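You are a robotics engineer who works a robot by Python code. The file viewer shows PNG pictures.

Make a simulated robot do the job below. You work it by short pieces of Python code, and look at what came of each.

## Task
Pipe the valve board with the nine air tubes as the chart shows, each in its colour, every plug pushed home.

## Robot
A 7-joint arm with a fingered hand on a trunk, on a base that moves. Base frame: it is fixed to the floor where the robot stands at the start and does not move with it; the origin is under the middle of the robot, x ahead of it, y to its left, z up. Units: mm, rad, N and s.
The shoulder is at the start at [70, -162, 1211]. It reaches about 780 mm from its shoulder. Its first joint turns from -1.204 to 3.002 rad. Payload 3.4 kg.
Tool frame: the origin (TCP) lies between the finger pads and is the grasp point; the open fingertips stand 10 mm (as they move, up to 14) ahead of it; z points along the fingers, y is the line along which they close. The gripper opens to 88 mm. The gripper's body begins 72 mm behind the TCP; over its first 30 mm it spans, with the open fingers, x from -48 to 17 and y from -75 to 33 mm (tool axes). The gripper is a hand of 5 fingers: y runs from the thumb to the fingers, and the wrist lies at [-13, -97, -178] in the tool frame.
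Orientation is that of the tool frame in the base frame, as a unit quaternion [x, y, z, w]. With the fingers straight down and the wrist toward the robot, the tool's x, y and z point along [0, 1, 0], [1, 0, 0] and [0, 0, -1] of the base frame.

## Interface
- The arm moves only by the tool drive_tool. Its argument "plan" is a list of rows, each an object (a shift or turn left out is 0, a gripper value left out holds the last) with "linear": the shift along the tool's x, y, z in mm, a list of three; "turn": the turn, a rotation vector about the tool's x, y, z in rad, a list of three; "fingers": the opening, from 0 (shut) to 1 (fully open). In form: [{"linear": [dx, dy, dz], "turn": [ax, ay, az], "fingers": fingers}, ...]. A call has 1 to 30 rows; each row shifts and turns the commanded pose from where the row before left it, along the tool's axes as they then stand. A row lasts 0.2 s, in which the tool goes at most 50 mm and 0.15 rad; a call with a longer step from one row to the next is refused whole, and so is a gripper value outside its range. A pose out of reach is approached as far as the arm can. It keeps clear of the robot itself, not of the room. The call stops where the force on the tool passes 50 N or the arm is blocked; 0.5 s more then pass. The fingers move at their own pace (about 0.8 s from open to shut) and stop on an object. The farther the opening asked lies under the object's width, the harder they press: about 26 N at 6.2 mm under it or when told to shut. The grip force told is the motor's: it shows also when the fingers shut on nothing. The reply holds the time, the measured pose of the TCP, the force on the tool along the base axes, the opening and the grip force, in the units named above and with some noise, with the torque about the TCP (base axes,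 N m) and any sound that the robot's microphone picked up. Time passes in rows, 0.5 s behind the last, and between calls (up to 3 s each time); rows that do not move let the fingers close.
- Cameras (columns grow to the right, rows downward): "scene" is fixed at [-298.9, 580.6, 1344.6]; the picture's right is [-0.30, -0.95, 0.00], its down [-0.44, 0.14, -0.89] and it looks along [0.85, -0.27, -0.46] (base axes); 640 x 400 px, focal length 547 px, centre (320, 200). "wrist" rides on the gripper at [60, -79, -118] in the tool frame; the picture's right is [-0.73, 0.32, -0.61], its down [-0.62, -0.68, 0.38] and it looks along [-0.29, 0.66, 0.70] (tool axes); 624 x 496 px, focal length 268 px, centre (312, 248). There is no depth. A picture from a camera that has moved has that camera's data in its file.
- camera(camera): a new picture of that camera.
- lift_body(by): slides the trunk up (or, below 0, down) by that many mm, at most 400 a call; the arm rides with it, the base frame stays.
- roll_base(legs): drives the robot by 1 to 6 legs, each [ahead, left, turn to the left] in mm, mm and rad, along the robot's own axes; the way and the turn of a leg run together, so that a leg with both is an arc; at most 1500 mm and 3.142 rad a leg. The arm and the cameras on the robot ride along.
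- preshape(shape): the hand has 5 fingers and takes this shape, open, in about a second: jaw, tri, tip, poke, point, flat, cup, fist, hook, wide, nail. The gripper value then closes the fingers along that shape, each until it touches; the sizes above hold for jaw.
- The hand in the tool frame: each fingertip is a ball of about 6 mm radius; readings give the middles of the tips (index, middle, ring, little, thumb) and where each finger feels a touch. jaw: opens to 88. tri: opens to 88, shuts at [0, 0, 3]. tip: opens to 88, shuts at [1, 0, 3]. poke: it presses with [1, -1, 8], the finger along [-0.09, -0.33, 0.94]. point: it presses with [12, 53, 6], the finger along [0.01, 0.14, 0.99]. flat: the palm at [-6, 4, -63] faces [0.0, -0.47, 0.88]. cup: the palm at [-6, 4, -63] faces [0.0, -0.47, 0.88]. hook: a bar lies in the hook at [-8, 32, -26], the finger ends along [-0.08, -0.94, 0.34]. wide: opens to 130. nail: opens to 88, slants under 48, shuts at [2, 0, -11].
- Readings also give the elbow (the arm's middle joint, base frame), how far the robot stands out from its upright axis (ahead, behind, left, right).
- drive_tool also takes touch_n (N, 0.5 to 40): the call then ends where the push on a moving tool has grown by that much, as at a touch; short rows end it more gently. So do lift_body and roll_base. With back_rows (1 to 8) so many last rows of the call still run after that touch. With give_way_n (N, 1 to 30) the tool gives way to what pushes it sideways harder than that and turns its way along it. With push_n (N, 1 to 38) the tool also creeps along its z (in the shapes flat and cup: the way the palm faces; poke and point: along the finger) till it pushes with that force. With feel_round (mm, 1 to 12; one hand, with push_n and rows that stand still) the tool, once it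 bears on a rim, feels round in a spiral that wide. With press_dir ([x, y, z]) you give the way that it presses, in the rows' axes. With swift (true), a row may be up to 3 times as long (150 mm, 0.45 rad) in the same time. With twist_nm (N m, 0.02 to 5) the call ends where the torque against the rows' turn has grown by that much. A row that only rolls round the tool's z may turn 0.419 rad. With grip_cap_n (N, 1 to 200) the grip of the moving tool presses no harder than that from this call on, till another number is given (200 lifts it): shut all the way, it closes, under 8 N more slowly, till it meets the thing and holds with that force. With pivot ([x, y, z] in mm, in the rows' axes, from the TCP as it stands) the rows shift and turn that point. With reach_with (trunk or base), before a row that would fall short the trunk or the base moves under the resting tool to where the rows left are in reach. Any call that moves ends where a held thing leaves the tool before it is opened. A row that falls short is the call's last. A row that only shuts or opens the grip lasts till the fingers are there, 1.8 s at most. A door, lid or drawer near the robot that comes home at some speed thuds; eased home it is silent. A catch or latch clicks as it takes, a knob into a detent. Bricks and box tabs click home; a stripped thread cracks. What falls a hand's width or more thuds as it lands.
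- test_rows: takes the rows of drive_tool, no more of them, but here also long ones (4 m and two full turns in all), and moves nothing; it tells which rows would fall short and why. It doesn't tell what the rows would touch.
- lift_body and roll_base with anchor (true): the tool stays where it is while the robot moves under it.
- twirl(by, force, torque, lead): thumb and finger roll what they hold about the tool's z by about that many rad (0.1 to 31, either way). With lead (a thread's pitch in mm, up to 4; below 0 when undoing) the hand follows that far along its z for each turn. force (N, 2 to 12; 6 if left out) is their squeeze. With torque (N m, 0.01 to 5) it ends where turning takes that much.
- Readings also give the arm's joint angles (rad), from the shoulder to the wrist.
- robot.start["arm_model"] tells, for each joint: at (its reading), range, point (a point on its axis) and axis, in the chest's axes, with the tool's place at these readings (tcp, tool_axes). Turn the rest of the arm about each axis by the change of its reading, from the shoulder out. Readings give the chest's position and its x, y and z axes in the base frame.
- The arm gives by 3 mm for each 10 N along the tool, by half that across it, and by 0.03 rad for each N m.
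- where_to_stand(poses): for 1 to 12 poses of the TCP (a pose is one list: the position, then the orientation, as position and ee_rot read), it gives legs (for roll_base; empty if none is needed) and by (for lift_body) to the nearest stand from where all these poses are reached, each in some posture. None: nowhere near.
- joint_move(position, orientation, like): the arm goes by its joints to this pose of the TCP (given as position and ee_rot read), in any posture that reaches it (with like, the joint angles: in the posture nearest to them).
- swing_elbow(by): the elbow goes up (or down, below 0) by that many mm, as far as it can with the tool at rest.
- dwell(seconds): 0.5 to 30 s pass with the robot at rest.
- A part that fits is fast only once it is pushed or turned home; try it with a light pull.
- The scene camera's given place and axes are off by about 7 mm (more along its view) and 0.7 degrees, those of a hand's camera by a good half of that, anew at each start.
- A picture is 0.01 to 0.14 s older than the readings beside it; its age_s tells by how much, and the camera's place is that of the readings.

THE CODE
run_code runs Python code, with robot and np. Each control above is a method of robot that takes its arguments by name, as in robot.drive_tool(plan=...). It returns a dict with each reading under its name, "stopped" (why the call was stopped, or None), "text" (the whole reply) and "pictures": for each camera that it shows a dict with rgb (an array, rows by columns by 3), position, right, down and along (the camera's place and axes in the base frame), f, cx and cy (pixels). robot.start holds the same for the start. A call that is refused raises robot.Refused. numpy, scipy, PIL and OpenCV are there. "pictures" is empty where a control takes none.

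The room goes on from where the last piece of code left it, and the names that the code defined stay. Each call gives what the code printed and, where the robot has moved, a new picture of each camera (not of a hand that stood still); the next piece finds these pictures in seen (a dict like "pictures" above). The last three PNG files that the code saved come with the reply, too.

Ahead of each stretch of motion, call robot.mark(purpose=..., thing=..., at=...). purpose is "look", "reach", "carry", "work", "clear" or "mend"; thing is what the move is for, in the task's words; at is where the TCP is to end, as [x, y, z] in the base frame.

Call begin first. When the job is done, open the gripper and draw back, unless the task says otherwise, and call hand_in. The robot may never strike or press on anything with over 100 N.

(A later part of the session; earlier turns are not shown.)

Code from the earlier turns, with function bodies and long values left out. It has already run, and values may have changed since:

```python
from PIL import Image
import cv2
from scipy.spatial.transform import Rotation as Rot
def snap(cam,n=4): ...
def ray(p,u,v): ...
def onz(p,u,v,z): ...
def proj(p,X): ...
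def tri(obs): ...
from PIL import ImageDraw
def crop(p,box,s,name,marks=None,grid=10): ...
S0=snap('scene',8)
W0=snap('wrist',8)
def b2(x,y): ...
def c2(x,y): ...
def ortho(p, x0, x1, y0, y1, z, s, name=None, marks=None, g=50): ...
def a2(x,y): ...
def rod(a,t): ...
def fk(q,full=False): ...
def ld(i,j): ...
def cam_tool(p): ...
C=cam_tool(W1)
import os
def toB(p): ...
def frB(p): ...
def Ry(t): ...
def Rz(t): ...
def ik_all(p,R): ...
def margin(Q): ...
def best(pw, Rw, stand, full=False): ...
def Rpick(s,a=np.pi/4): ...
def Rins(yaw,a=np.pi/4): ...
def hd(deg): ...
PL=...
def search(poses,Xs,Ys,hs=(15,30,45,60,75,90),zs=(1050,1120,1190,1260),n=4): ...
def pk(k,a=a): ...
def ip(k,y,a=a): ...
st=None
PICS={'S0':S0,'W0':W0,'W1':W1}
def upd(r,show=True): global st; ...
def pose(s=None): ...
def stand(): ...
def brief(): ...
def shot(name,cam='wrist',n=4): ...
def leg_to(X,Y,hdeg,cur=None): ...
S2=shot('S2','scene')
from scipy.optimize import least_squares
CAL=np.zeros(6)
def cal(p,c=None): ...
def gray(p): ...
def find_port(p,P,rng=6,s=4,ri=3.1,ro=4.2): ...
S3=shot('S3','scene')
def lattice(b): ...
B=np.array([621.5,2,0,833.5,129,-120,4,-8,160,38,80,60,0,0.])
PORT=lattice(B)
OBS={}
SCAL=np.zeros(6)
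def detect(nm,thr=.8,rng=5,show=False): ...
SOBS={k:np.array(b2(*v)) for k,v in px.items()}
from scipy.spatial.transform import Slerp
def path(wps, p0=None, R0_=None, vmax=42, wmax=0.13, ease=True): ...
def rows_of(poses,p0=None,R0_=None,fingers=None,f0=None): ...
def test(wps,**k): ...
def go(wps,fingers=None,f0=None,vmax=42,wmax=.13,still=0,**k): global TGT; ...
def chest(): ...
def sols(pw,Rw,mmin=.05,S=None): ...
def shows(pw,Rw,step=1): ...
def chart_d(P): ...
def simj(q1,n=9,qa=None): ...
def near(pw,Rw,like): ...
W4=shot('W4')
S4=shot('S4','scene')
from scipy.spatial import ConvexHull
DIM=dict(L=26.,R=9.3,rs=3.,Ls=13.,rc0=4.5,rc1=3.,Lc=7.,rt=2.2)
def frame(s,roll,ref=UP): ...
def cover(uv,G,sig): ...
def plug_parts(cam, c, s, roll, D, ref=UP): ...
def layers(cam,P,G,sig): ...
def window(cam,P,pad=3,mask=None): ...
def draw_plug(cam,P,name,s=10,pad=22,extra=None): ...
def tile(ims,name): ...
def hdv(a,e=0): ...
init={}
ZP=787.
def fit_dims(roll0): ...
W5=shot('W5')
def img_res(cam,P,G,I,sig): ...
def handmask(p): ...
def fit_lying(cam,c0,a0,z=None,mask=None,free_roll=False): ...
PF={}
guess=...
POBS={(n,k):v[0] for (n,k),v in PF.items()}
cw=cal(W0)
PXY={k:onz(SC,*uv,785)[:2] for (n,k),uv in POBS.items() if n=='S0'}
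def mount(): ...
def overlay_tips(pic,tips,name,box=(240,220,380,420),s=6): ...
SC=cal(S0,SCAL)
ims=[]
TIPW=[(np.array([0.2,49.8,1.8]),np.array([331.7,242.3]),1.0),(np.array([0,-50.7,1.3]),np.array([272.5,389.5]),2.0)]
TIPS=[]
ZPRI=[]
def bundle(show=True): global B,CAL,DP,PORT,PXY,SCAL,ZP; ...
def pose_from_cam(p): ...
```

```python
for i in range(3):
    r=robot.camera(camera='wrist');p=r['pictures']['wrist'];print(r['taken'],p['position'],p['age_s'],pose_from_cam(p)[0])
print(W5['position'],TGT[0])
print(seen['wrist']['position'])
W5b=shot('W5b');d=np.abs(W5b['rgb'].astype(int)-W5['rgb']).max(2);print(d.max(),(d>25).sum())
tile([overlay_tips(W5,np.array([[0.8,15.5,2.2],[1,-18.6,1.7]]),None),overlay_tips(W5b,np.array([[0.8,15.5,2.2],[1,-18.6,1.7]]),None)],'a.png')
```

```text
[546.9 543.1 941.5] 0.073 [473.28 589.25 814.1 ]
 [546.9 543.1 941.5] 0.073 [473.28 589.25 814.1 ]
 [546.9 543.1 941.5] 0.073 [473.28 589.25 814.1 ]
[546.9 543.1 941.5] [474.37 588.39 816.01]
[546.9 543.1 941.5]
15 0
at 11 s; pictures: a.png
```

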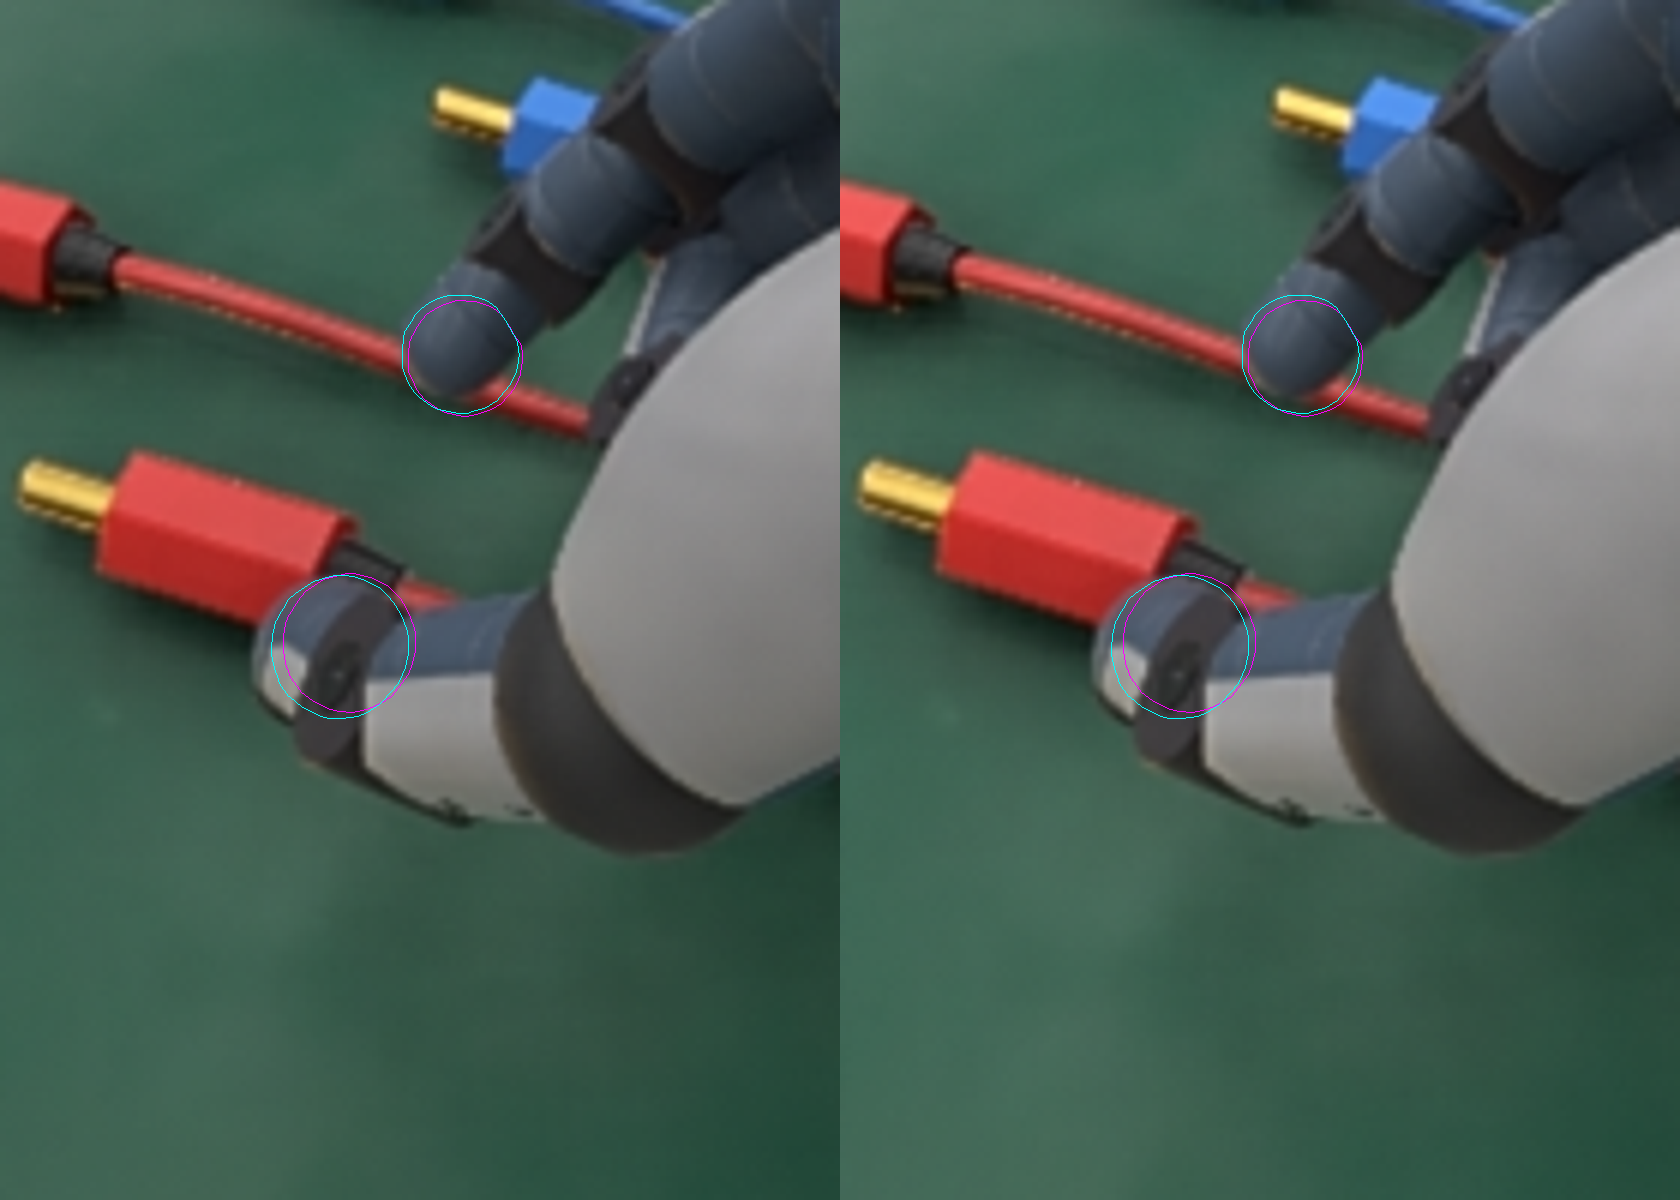

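```python
r=upd(robot.dwell(seconds=0.5));print(st['fingertips'],st['chest position'],st['chest axes'])
W6=shot('W6');p,R=pose_from_cam(W6);p2,R2=pose();print(p,p-p2,Rot.from_matrix(R@R2.T).as_rotvec()*1000,W6['age_s'])
cw=cal(W6);hm=handmask(cw)
for k in ['Lb1','Lr1','Ly1','Ly2','Lr2']:
    cc,an,P,e=fit_lying(cw,PXY[k],guess[k][1],ZP,hm if k=='Lr2' else None);print(k,cc[:2]-PXY[k],round(an,3),proj(cw,cc)-POBS['W5',k]);POBS['W6',k]=proj(cw,cc)
```

```text
t 11.3 stop None p [472.2 589.6 817.4] F [0.4, -0.9, 1.0] open 34.0 grip 0.0 q [ 1.22  0.48 -2.1   0.73 -0.26  1.29  1.89] marg 0.12
[[-0.4, 22.9, 3.1], [-7.4, -3.4, -40.0], [-21.7, -5.7, -45.5], [-31.8, -6.7, -51.7], [-0.5, -24.6, 2.9]] [110.0, 288.5, 1211.1] [[0.5634, 0.8262, -0.0011], [-0.8262, 0.5634, 0.0016], [0.0019, 0.0, 1.0]]
[473.45 589.37 814.31] [ 1.25 -0.23 -3.09] [-0.78 -1.5  -2.19] 0.082
Lb1 [ 1.14 -0.92] -2.676 [-0.45 -0.12]
Lr1 [ 1.05 -0.07] -2.536 [-0.34 -0.01]
Ly1 [1.39 1.12] -2.734 [-0.76  0.07]
Ly2 [0.63 1.16] -2.735 [-0.68  0.06]
Lr2 [ 0.12 -0.34] -2.547 [-1.2   0.13]
at 11 s; pictures: scene, wrist
```

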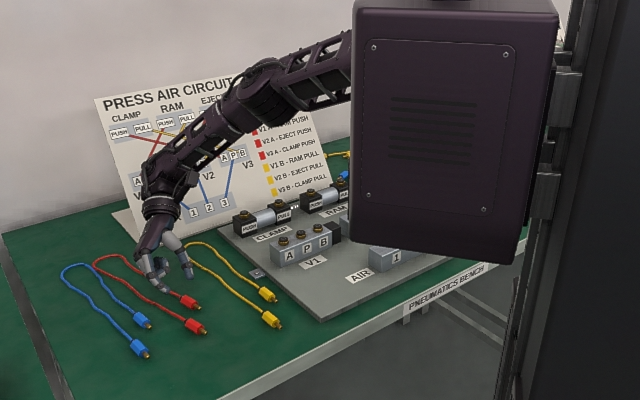

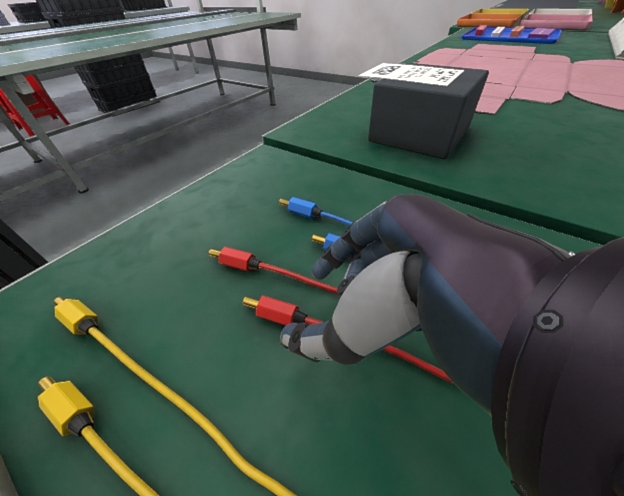

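```python
import copy
W0['reply']={k:v for k,v in robot.start.items() if k!='pictures'}
def from_reading(p):
    t,R=pose(p['reply']);q=dict(p);q['position']=t+R@C['position']
    for k in('right','down','along'):q[k]=R@C[k]
    return q
for k in list(POBS):
    if k[0]=='W5':del POBS[k]
RAW=dict(PICS)
bundle();print({k:(v[:3].round(2).tolist(),(v[3:]*1000).round(1).tolist()) for k,v in DP.items()});print(PXY['Lr2'])
keep=(B,CAL,SCAL,ZP,dict(PXY))
for n in PICS:
    if n[0]=='W':PICS[n]=from_reading(RAW[n])
bundle();print({k:(v[:3].round(2).tolist(),(v[3:]*1000).round(1).tolist()) for k,v in DP.items()});print(PXY['Lr2'])
# forward model vs readings
for n in('W0','W1','W2','W3','W4','W6'):
    s_=RAW[n]['reply']
    if 'joint angles' not in s_: continue
    c_=np.array(s_['chest position']);Rc=np.array(s_['chest axes']).T;p,R=fk(np.array(s_['joint angles']));print(n,c_+Rc@p-pose(s_)[0],c_+Rc@p-pose_from_cam(RAW[n])[0],cam_tool(RAW[n])['position'])
```

```text
B [ 620.11    3.95   -0.    836.34  130.39 -120.26    3.97   -7.95  160.31   38.07   80.17   60.13    0.03    0.01] yaw -0.0024 ZP 786.26 
sd [0.86 0.79 0.   0.81] 0.77 CAL [ 0.14 -1.67 -4.65] [-3.89 -3.45  1.59] sd [0.71 0.68 0.82] [1.58 1.96 1.56] 
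SCAL [ 2.34  5.1  -2.27] [ 6.02 -8.87  4.8 ] rms 0.06 0.19 0.12 n 23 mount [  64.05  -81.85 -120.46] tips [ 1.57  0.98  1.37 -0.34]
{'W0': ([-0.06, 0.16, 0.03], [-1.0, 0.0, -1.6]), 'W2': ([0.21, -0.05, 0.16], [0.4, 1.7, -0.1]), 'W3': ([-1.09, -0.05, 0.08], [0.3, -1.9, 2.2]), 'W4': ([0.01, 0.14, 0.0], [-0.5, -0.1, -0.6]), 'W6': ([-0.02, -0.43, -1.37], [0.7, -0.5, 0.9])}
[450.21 575.03]
B [ 620.2     4.28   -0.    836.89  129.97 -119.91    3.98   -7.94  159.87   37.98   79.93   59.97    0.03   -0.01] yaw -0.0003 ZP 787.38 
sd [0.74 0.65 0.   0.72] 0.7 CAL [-0.05 -1.21 -4.59] [-4.47 -3.49  0.47] sd [0.67 0.57 0.72] [1.43 1.81 1.29] 
SCAL [ 1.99  5.07 -1.17] [ 6.33 -8.67  4.04] rms 0.06 0.18 0.13 n 23 mount [  63.88  -82.18 -120.13] tips [ 1.85  0.21  1.49 -0.91]
{'W0': ([-0.09, 0.01, 0.03], [-0.0, -0.1, -1.1]), 'W2': ([0.12, 0.08, -0.03], [-0.4, 0.2, -0.4]), 'W3': ([-0.21, -0.05, 0.1], [0.1, -0.3, 2.0]), 'W4': ([-0.05, -0.25, -0.1], [1.3, -0.5, 0.0]), 'W6': ([0.01, 0.24, -0.06], [-1.2, 0.0, 0.2])}
[449.15 574.97]
W0 [ 0.11  2.75 -0.36] [ 0.16  2.84 -0.34] [  61.93  -79.9  -116.43]
W2 [-1.05  2.18  1.12] [0.15 3.3  1.14] [  61.71  -81.24 -116.62]
W3 [-1.91  0.18 -1.39] [-3.84  0.96 -2.43] [  59.88  -79.31 -117.62]
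W4 [-2.09  0.09  0.86] [-2.79 -0.74  0.13] [  61.58  -79.22 -117.98]
W6 [-1.67 -0.94 -1.56] [-2.92 -0.71  1.54] [  59.33  -80.78 -114.73]
at 11 s; pictures: none, as the robot has not moved
```

```python
def shot(name,cam='wrist',n=3):
    p=snap(cam,n);p['reply']=st
    if cam=='wrist': p=from_reading(p)
    PICS[name]=p;return p
ZPRI=[(4,130,.03),(5,-120,.03),(6,4,.03),(7,-8,.03),(8,160,.03),(9,38,.03),(10,80,.03),(11,60,.03)]
bundle()
cw=cal(PICS['W6']);cc,an,P,e=fit_lying(cw,PXY['Lr2'],-2.547,ZP,handmask(cw));print(cc,an)
s=hdv(an);Rp=Rpick(s,np.radians(42));TIP=np.array([0.3,-0.7,2.5])
g=cc+[0,0,0.3]-Rp@TIP
print(g)
r=go([(g+[0,0,12]-s*5,Rp),(g,Rp)],vmax=12,touch_n=3,still=1);print(r['text'])
W7=shot('W7');cw=cal(W7);draw_plug(cw,plug_parts(cw,cc,s,0,DIM),'a.png',pad=60)
```

```text
B [ 620.38    4.16   -0.    836.72  130.   -120.      4.     -8.    160.     38.     80.     60.      0.06    0.01] yaw -0.0005 ZP 787.21 
sd [0.61 0.5  0.   0.58] 0.59 CAL [ 0.15 -1.09 -4.5 ] [-4.34 -3.48  0.64] sd [0.54 0.53 0.72] [1.34 1.57 1.29] 
SCAL [ 1.84  5.17 -1.43] [ 6.4  -8.56  4.1 ] rms 0.06 0.18 0.13 n 23 mount [  63.63  -82.14 -120.14] tips [ 1.57  0.06  1.27 -0.97]
[448.69 575.39 787.21] -2.5420623237096516
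[449.86 577.04 789.17]
t 13.9 stop stopped in row 6: the force on the tool changed by as much as was asked; the commanded pose now lies on the row's line, as far along as the tool got p [451.2 575.8 790.2] F [-0.2, 1.1, 0.9] open 35.4 grip 0.0 q [ 1.18  0.52 -2.1   0.85 -0.27  1.16  1.89] marg 0.25
  err [ 1.3 -1.2  1. ] [-5.  2.  0.]
time: 13.9
position: [451.2, 575.8, 790.2]
ee_rot: [-0.275, 0.891, -0.108, -0.344]
force: [-0.2, 1.1, 0.9]
torque: [-0.02, -0.01, 0.01]
opening: 35.4
grip_force: 0.0
shape: tip
fingertips: [[0.0, 23.5, 2.6], [-7.4, -3.4, -40.0], [-21.7, -5.7, -45.5], [-31.8, -6.7, -51.7], [-0.5, -24.6, 2.9]]
touch: [-, -, -, -, [-4.2, -26.2, 9.9]]
joint angles: [1.178, 0.518, -2.101, 0.848, -0.271, 1.162, 1.888]
elbow: [533.5, 388.6, 1089.7]
joints allow a turn about the tool's z of: [0.873, -0.175]
trunk travel left (down, up): [-698.0, 242.0]
robot x, y, heading: [109.0, 286.7, 0.974]
stands out: [571.0, 261.0, 261.0, 365.0]
chest position: [109.8, 288.4, 1211.1]
chest axes: [[0.5634, 0.8262, -0.0009], [-0.8262, 0.5634, 0.0015], [0.0018, -0.0001, 1.0]]
stopped in row 6: the force on the tool changed by as much as was asked; the commanded pose now lies on the row's line, as far along as the tool got
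at 14 s; pictures: scene, wrist, a.png
```

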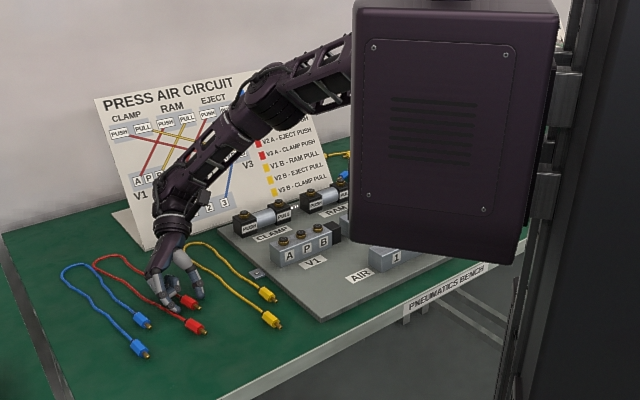

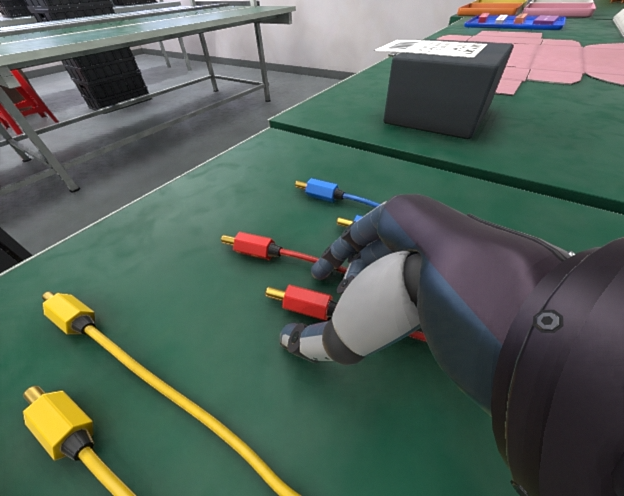

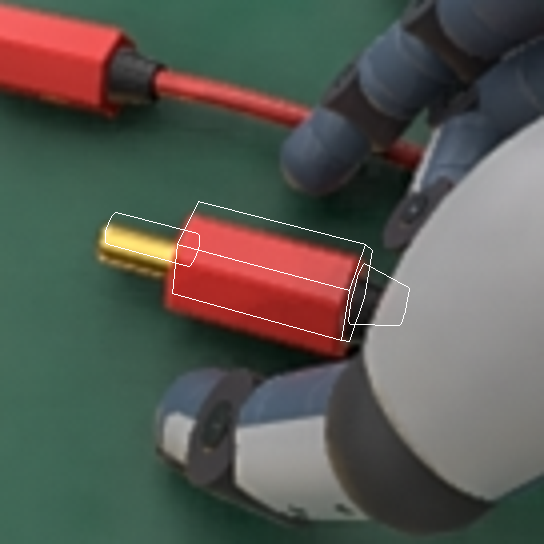

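```python
hm=handmask(cw)
for k in ['Lb1','Lr1','Ly1','Ly2','Lr2']:
    c2_,an2,P,e=fit_lying(cw,PXY[k],guess[k][1],ZP,hm if k=='Lr2' else None);print(k,c2_[:2]-PXY[k],round(an2,3),proj(cw,c2_)-proj(cw,[*PXY[k],ZP]))
print(pose_from_cam(snap('wrist',1))[0]-pose()[0])
r=upd(robot.drive_tool(plan=[{'fingers':0.0},{'linear':[0,0,0]}]));print(r['text'])
W8=shot('W8');crop(W8,(240,240,380,380),7,'a.png',grid=20)
```

```text
Lb1 [ 1.57 -2.17] -2.679 [-0.82  1.63]
Lr1 [ 0.84 -1.51] -2.543 [-1.3   1.57]
Ly1 [ 0.47 -0.89] -2.732 [-1.67  1.36]
Ly2 [ 0.1  -1.08] -2.735 [-2.83  1.91]
Lr2 [ 0.43 -1.55] -2.552 [-1.68  1.86]
[ 0.31  2.42 -2.08]
t 15.1 stop None p [451.3 575.4 789.9] F [0.5, -0.9, 1.9] open 14.8 grip 3.9 q [ 1.18  0.52 -2.1   0.85 -0.27  1.16  1.89] marg 0.25
time: 15.1
position: [451.3, 575.4, 789.9]
ee_rot: [-0.275, 0.891, -0.109, -0.344]
force: [0.5, -0.9, 1.9]
mean force: [0.12, -0.07, 1.29]
torque: [0.01, 0.03, -0.02]
opening: 14.8
grip_force: 3.9
shape: tip
fingertips: [[0.4, 12.9, 3.3], [-7.4, -3.4, -40.0], [-21.7, -5.7, -45.5], [-31.8, -6.7, -51.7], [2.3, -13.5, 2.2]]
touch: [[-1.7, 11.3, 6.9], -, -, -, [-2.2, -10.2, 5.3]]
joint angles: [1.176, 0.518, -2.101, 0.848, -0.271, 1.162, 1.888]
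elbow: [533.5, 388.6, 1089.7]
joints allow a turn about the tool's z of: [0.873, -0.175]
trunk travel left (down, up): [-698.0, 242.0]
robot x, y, heading: [109.0, 286.7, 0.974]
stands out: [571.0, 261.0, 261.0, 365.0]
chest position: [109.9, 288.3, 1211.1]
chest axes: [[0.5634, 0.8262, -0.0009], [-0.8262, 0.5634, 0.0016], [0.0018, -0.0002, 1.0]]
at 15 s; pictures: scene, wrist, a.png
```

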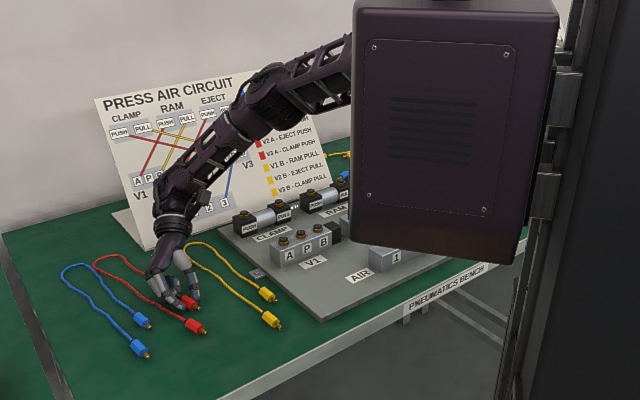

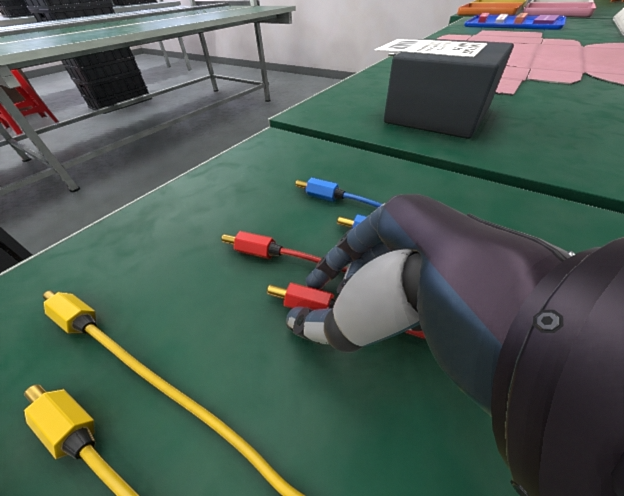

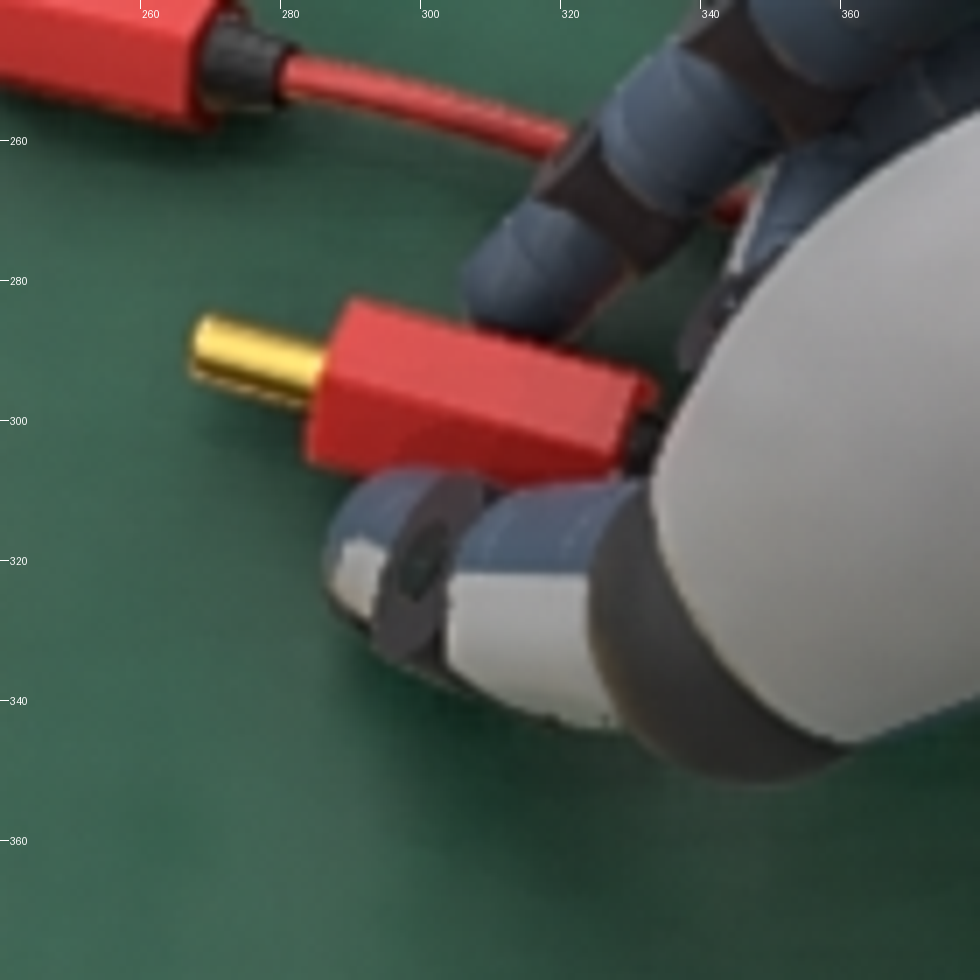

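```python
p,R=pose()
robot.mark(purpose='carry',thing='red air tube plug to V1 A',at=(PORT['V1A']+[0,0,14]).round().tolist())
rows=[{'linear':[0,0,0]}]*2+rows_of([(p+[0,0,z],R) for z in(5,15,35,60)])
r=upd(robot.drive_tool(plan=rows));print(st['fingertips'],st.get('touch'))
W9=shot('W9');crop(W9,(240,240,380,380),7,'a.png',grid=20)
for yaw in (100,112,125):
    Ri=Rins(np.radians(yaw),np.radians(42));pi_=PORT['V1A']+[0,0,50]
    mid=(pose()[0]+pi_)/2+[0,0,50];Rm=Slerp([0,1],Rot.from_matrix([R,Ri]))(.5).as_matrix()
    test([(mid,Rm),(pi_,Ri),(pi_-[0,0,38],Ri)])
```

```text
t 16.8 stop None p [452.6 573.8 848.4] F [0.5, 0.1, 0.9] open 8.0 grip 25.7 q [ 1.35  0.64 -2.13  1.13 -0.31  1.09  2.01] marg 0.32
[[0.9, 9.0, 3.1], [-6.6, -1.9, -49.4], [-20.8, -5.3, -55.3], [-31.4, -4.7, -58.7], [-0.4, -9.3, 2.3]] [[-0.2, 7.2, 4.8], None, None, None, [-1.3, -6.1, 2.6]]
15 would fall short: row 10 (row 10: joint 7 at its end (1 is at the shoulder); short by 13.0 mm and 0.105 rad; another posture of the arm reaches the last pose; with reach_with the robot looks for a place from which the rows are in reach)
fingertips at the last pose, as now bent (base frame): [[515.0, 386.0, 851.0], [489.0, 383.0, 889.0], [495.0, 384.0, 903.0], [498.0, 386.0, 913.0], [511.0, 407.0, 857.0]]
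15 would fall short: row 13, 14, 15 (row 13: joint 3, 5 at its end (1 is at the shoulder); short by 11.0 mm and 0.087 rad; another posture of the arm reaches the last pose; with reach_with the robot looks for a place from which the rows are in reach)
fingertips at the last pose, as now bent (base frame): [[518.0, 386.0, 851.0], [493.0, 378.0, 889.0], [499.0, 380.0, 902.0], [502.0, 382.0, 913.0], [509.0, 405.0, 857.0]]
15 would fall short: row 14 (row 14: joint 3 at its end (1 is at the shoulder); short by 17.0 mm and 0.052 rad; another posture of the arm reaches the last pose; with reach_with the robot looks for a place from which the rows are in reach)
fingertips at the last pose, as now bent (base frame): [[521.0, 387.0, 851.0], [499.0, 373.0, 889.0], [504.0, 376.0, 902.0], [506.0, 379.0, 912.0], [509.0, 404.0, 857.0]]
at 18 s; pictures: scene, wrist, a.png
```

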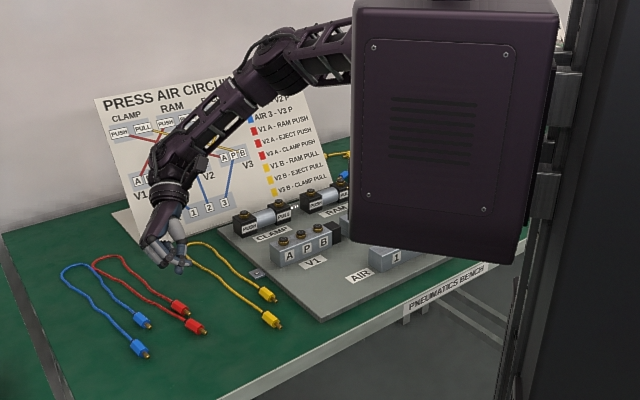

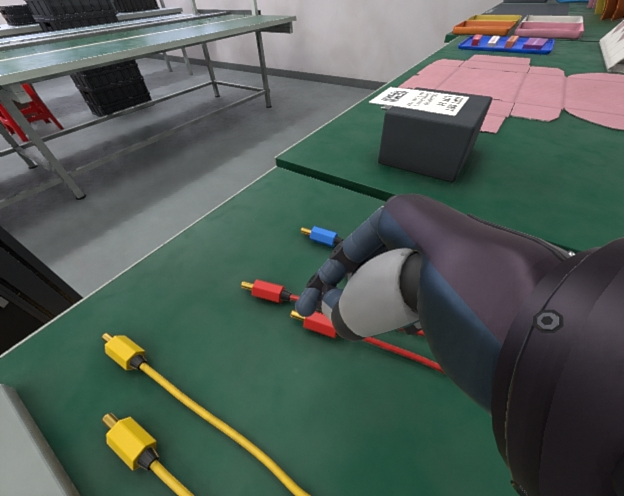

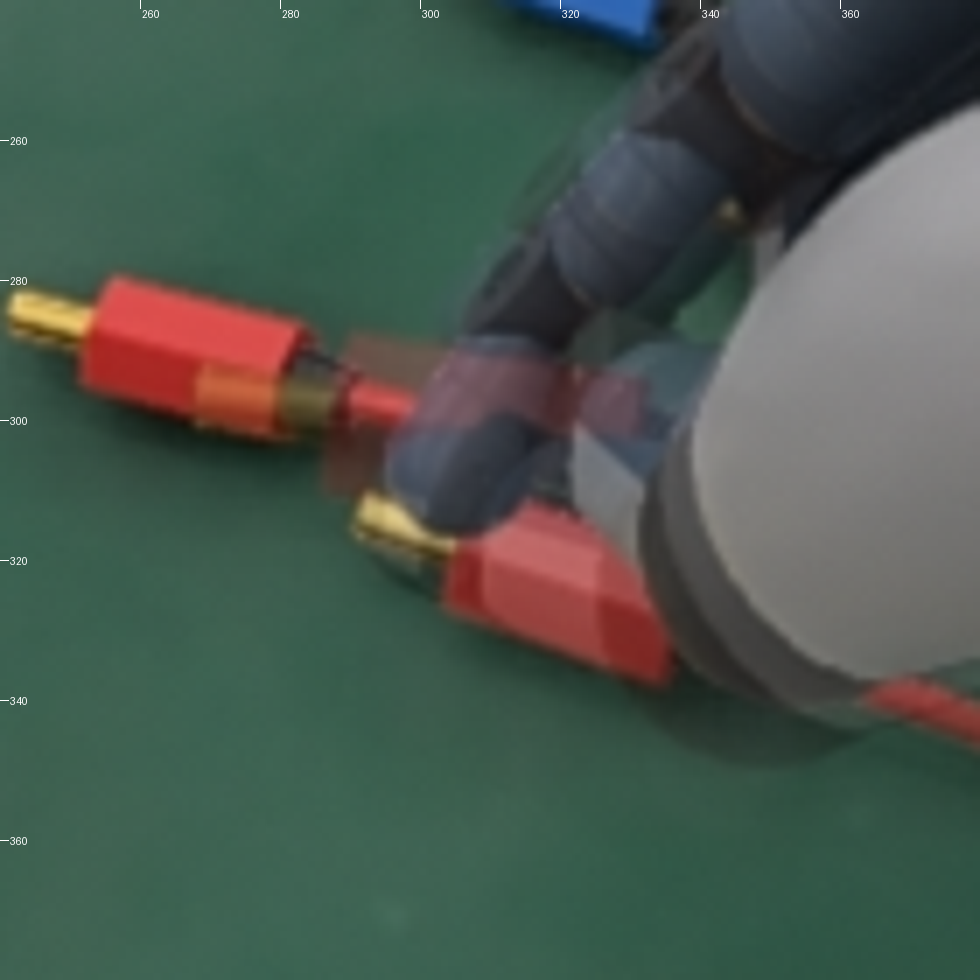

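```python
W9=shot('W9',n=2);cw=cal(W9)
c0=onz(cw,320,324,ZP);print(c0)
S9=shot('S9','scene');SC=cal(S9,SCAL)
cc,an,P,e=fit_lying(SC,onz(SC,180,308,ZP),-2.45);print(cc,an,e)
c1,an1,P1,e=fit_lying(SC,PXY['Lr1'],-2.54);print(c1,an1,e)
tile([draw_plug(SC,P,None),draw_plug(cw,plug_parts(cw,cc,hdv(an),0,DIM),None,pad=60)],'a.png')
robot.mark(purpose='mend',thing='dropped plug of the red air tube',at=cc.round().tolist())
s=hdv(an);Rp=Rpick(s,np.radians(42));g=cc+[0,0,1.2]-Rp@TIP
r=go([(g+[0,0,26]-s*16,Rp)],fingers=.4,still=4,grip_cap_n=10);print(st['fingertips'])
W10=shot('W10');cw=cal(W10)
c2_,an2,P,e=fit_lying(cw,cc,an,ZP,handmask(cw));print(c2_,an2,e);draw_plug(cw,P,'b.png',pad=60)
```

```text
[441.46 586.87 787.21]
[438.83 591.94 787.21] -2.4793016453466494 20.377900003796285
[386.94 572.71 787.21] -2.5267574723164063 10.36698513821206
t 19.1 stop None p [452.2 605.  815.3] F [-0.4, -0.3, 0.3] open 32.9 grip 0.1 q [ 1.22  0.43 -2.09  0.72 -0.28  1.28  1.92] marg 0.13
  err [-0.3  1.5 -0.8] [-0.  7.  3.]
[[-0.7, 22.7, 3.8], [-7.2, -3.1, -38.5], [-20.5, -5.9, -46.3], [-30.0, -7.0, -51.8], [-0.4, -24.1, 1.5]]
[442.4  589.38 787.21] -2.602593892696743 53.340413578376584
at 19 s; pictures: scene, wrist, a.png, b.png
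```

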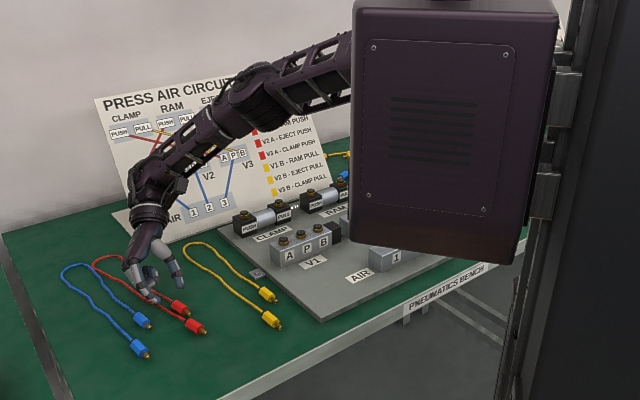

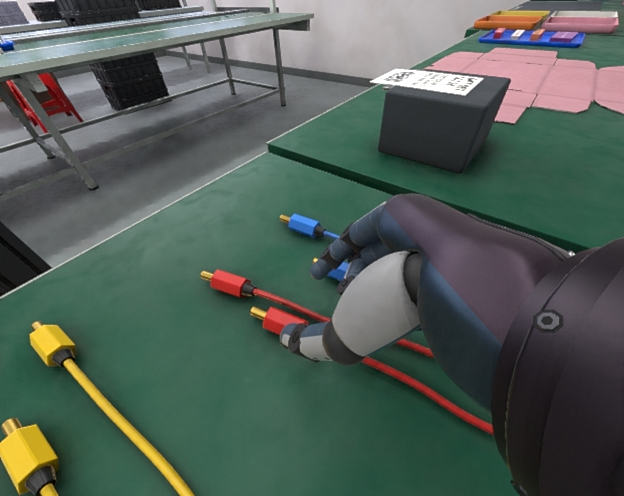

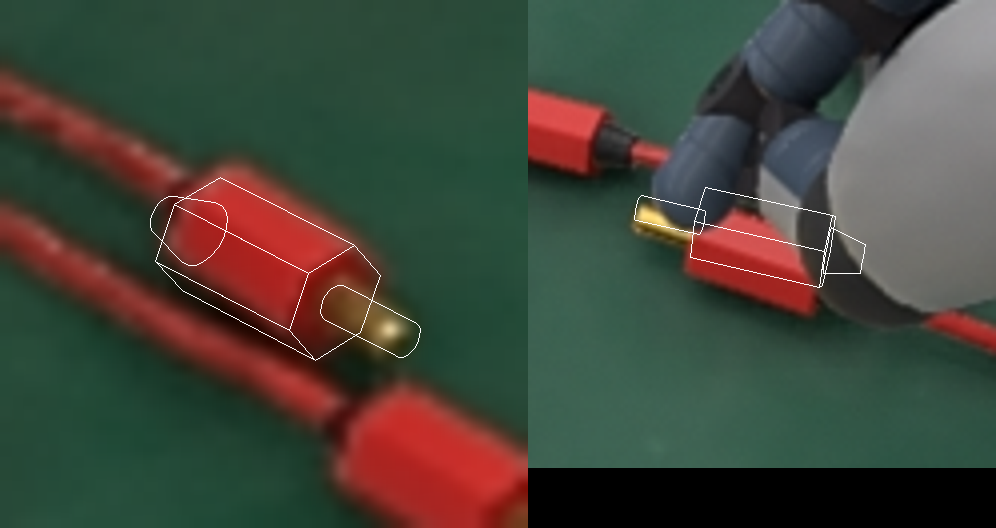

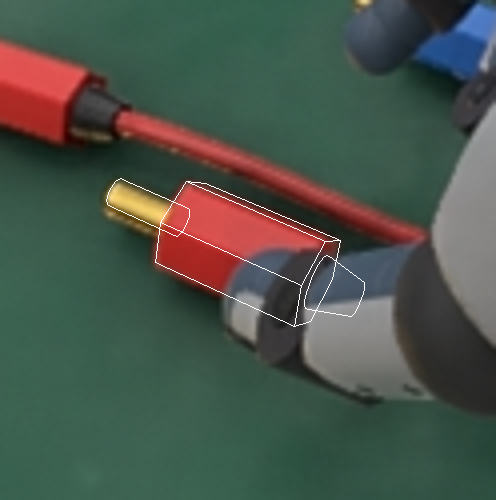

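```python
def handmask(p):
    f=cv2.GaussianBlur(p['rgb'],(3,3),0).astype(float);r_,g_,b_=f[...,0],f[...,1],f[...,2]
    mx=f.max(2);mn=f.min(2);sat=(mx-mn)/(mx+1)
    green=(g_>r_*1.15)&(g_>=b_*1.05)
    m=(~green)&((sat<.3)|((b_>=g_)&(b_>r_)&(sat<.52)))
    m=cv2.morphologyEx(m.astype(np.uint8),cv2.MORPH_OPEN,np.ones((3,3),np.uint8))
    return cv2.dilate(m,np.ones((5,5),np.uint8))>0
hm=handmask(cw)
c2_,an2,P,e=fit_lying(cw,[442,588],-2.55,ZP,hm,True);print(c2_,an2,e)
im1=draw_plug(cw,P,None,pad=60)
im2=ortho(cw,370,520,530,680,783,4,None,marks=[c2_],g=25)
im3=ortho(cal(S9,SCAL),370,520,530,680,783,4,None,marks=[c2_],g=25)
tile([im1,im2,im3],'a.png')
```

```text
[442.6  589.17 787.21] -2.5990911362599696 11.70595844646663
at 19 s; pictures: a.png
```

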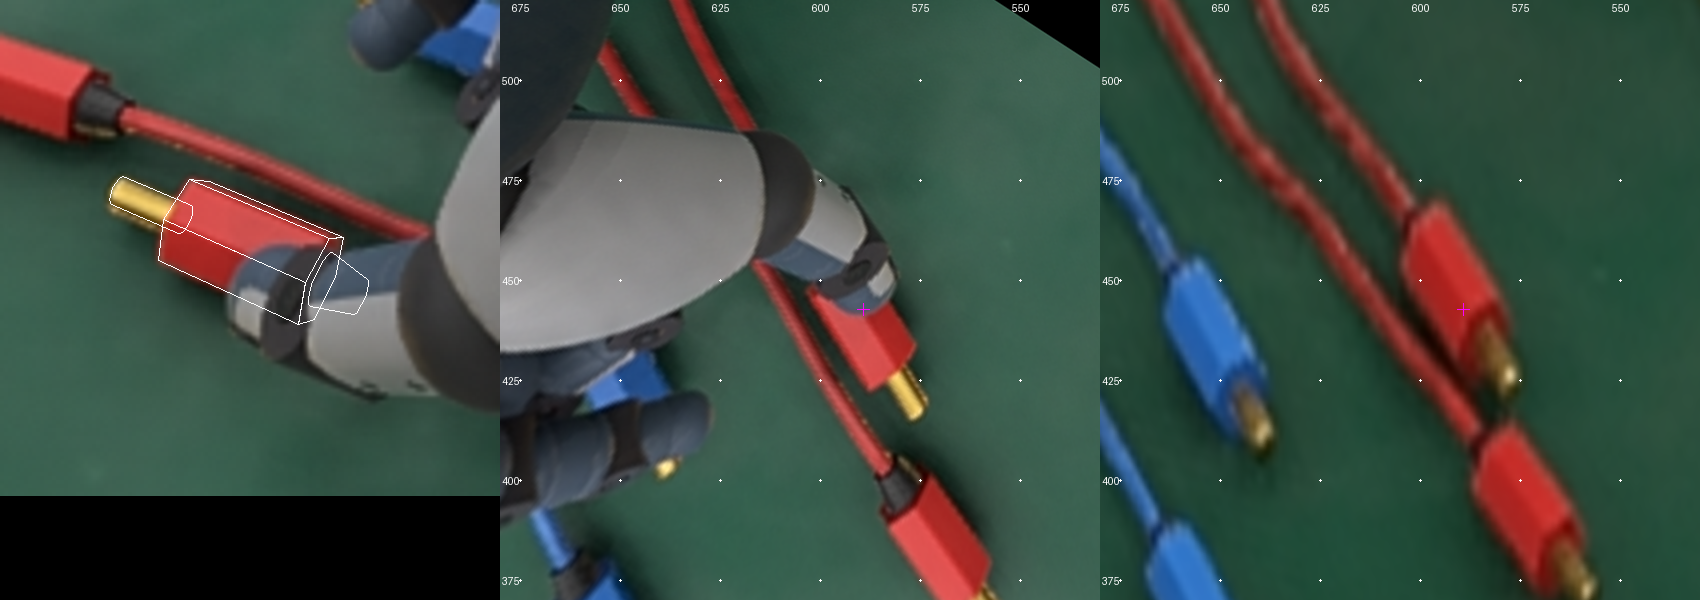

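```python
cc,an,P,e=fit_lying(cw,PXY['Lr1'],-2.54,ZP,hm);print(cc,an,e)
ZT=780.
s=hdv(an);Rp=Rpick(s,np.radians(42));TIP=np.array([0.,-0.6,2.6])
g=np.array([cc[0],cc[1],ZT+8.3])-Rp@TIP;print(g)
robot.mark(purpose='reach',thing='other plug of the left red air tube',at=g.round().tolist())
r=go([(g+[0,0,24]-s*12-Rp[:,1]*3,Rp)],vmax=25,still=1)
W11=shot('W11');cw=cal(W11);cc,an,P,e=fit_lying(cw,cc,an,ZP,handmask(cw));print(cc,an,e);draw_plug(cw,P,'a.png',pad=60)
s=hdv(an);Rp=Rpick(s,np.radians(42));g=np.array([cc[0],cc[1],ZT+8.3])-Rp@TIP
r=go([(g+[0,0,8]-s*2,Rp),(g,Rp)],vmax=12,touch_n=3);print(st.get('touch'))
r=upd(robot.drive_tool(plan=[{'fingers':0.0}]+[{'linear':[0,0,0]}]*3,grip_cap_n=10));print(st['fingertips'],st.get('touch'))
W12=shot('W12');crop(W12,(240,240,380,380),7,'b.png',grid=20)
```

```text
[389.64 571.1  787.21] -2.5355004517715583 10.885806859088715
[390.73 572.58 790.23]
t 20.4 stop None p [401.  575.2 816.2] F [0.7, -0.2, -0.7] open 32.9 grip 0.1 q [ 1.28  0.6  -2.12  1.23 -0.33  0.92  2.02] marg 0.44
  err [-1.3 -1.8  2. ] [ 2. -1.  5.]
[386.48 570.69 787.21] -2.5396457484253543 10.863686060691968
t 22.0 stop None p [388.  573.4 790.4] F [-0.7, 1.3, 1.0] open 33.2 grip 0.0 q [ 1.21  0.56 -2.12  1.19 -0.33  0.88  1.99] marg 0.45
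  err [0.4 1.2 0.2] [ 0. -7. -1.]
[[-3.6, 25.0, 10.5], None, None, None, None]
t 23.3 stop None p [388.1 573.3 790.4] F [1.2, 0.8, 1.9] open 10.5 grip 4.7 q [ 1.21  0.56 -2.12  1.19 -0.33  0.88  1.99] marg 0.45
[[1.2, 8.6, 2.5], [-7.1, -3.4, -40.8], [-21.2, -5.6, -48.6], [-30.4, -6.6, -52.9], [0.0, -14.0, 2.3]] [[1.4, 5.2, 2.4], None, None, None, [-1.2, -11.9, 4.6]]
at 23 s; pictures: scene, wrist, a.png, b.png
```

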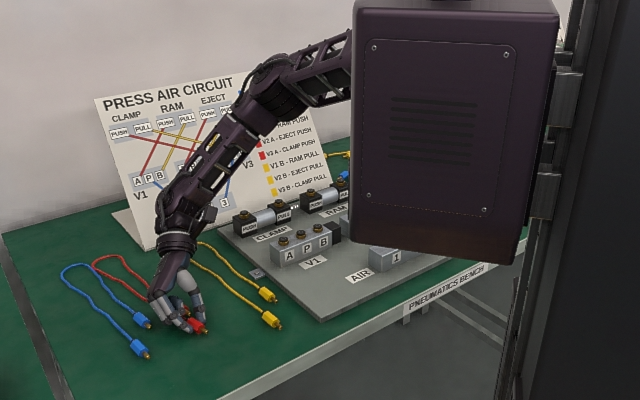

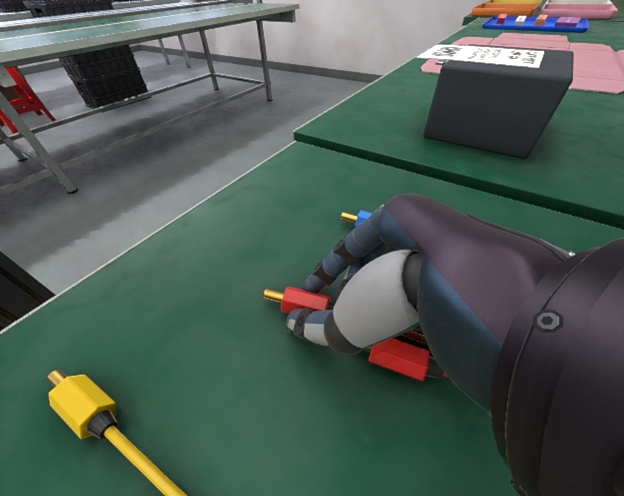

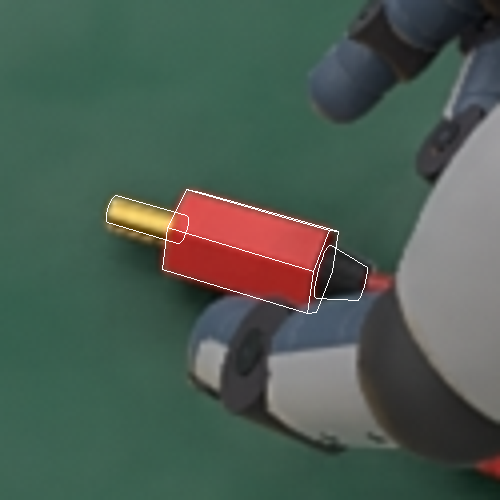

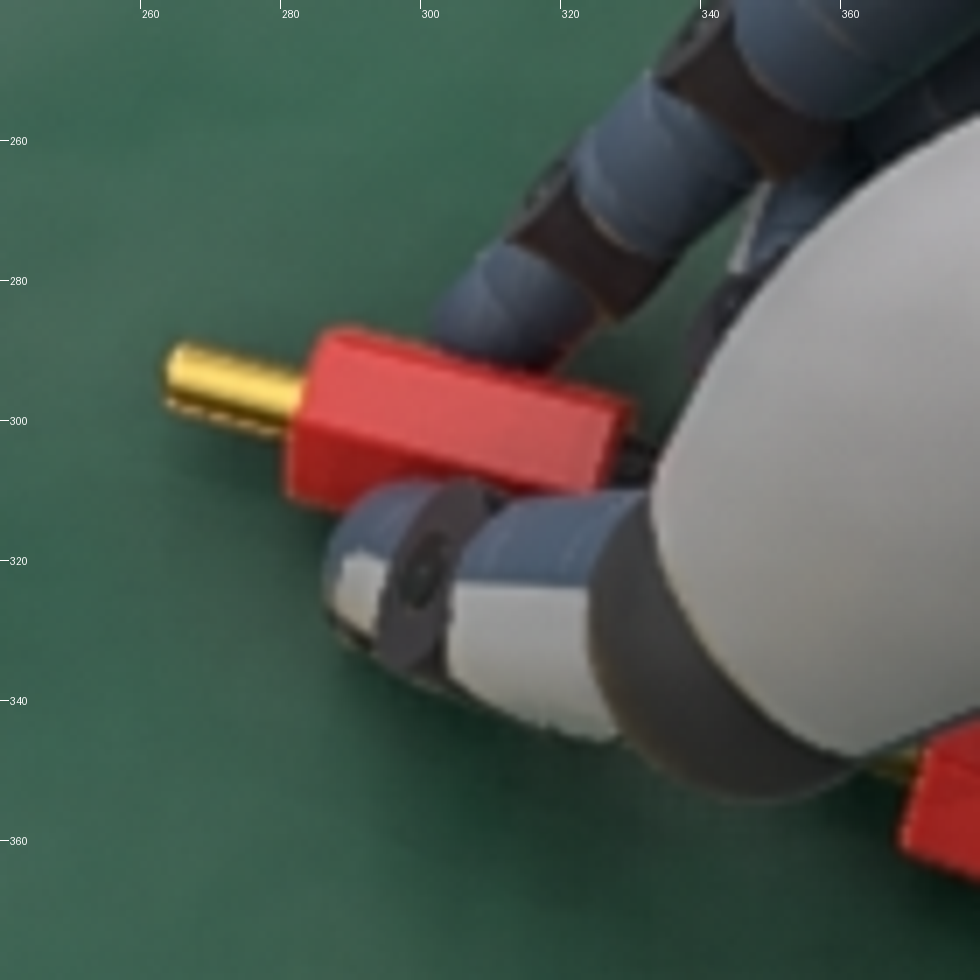

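```python
robot.mark(purpose='carry',thing='red air tube plug to V1 A',at=(PORT['V1A']+[0,0,14]).round().tolist())
p,R=pose()
rows=rows_of([(p+[0,0,z],R) for z in(2,5,10,16,20)])+[{'linear':[0,0,0]}]*2
r=upd(robot.drive_tool(plan=rows));print(st['fingertips'],st.get('touch'))
W13=shot('W13',n=1)
r=upd(robot.dwell(seconds=1));print(st['fingertips'],st.get('touch'))
W14=shot('W14')
crop(W13,(250,260,360,360),7,'a.png',grid=20);crop(W14,(250,260,360,360),7,'b.png',grid=20)
tile([Image.open('a.png').copy(),Image.open('b.png').copy()],'a.png');os.remove('b.png')
```

```text
t 24.8 stop None p [389.7 572.6 810. ] F [-0.4, -0.1, -0.3] open 10.4 grip 4.8 q [ 1.27  0.6  -2.13  1.27 -0.34  0.87  2.03] marg 0.44
[[0.6, 9.1, 2.9], [-6.9, -2.9, -46.7], [-21.3, -4.9, -53.2], [-30.4, -6.0, -57.1], [0.0, -14.0, 2.3]] [[1.1, 5.4, 2.2], None, None, None, [-0.5, -10.3, 4.4]]
t 25.9 stop None p [389.7 572.7 809.9] F [0.6, -0.3, 1.1] open 11.0 grip 4.4 q [ 1.27  0.6  -2.13  1.27 -0.34  0.87  2.03] marg 0.44
[[0.6, 9.1, 2.9], [-6.9, -2.9, -46.7], [-20.8, -3.8, -52.8], [-31.5, -5.3, -58.4], [0.0, -14.3, 2.4]] [[0.8, 4.5, 2.4], None, None, None, [-1.0, -9.7, 4.5]]
at 26 s; pictures: scene, wrist, a.png
```

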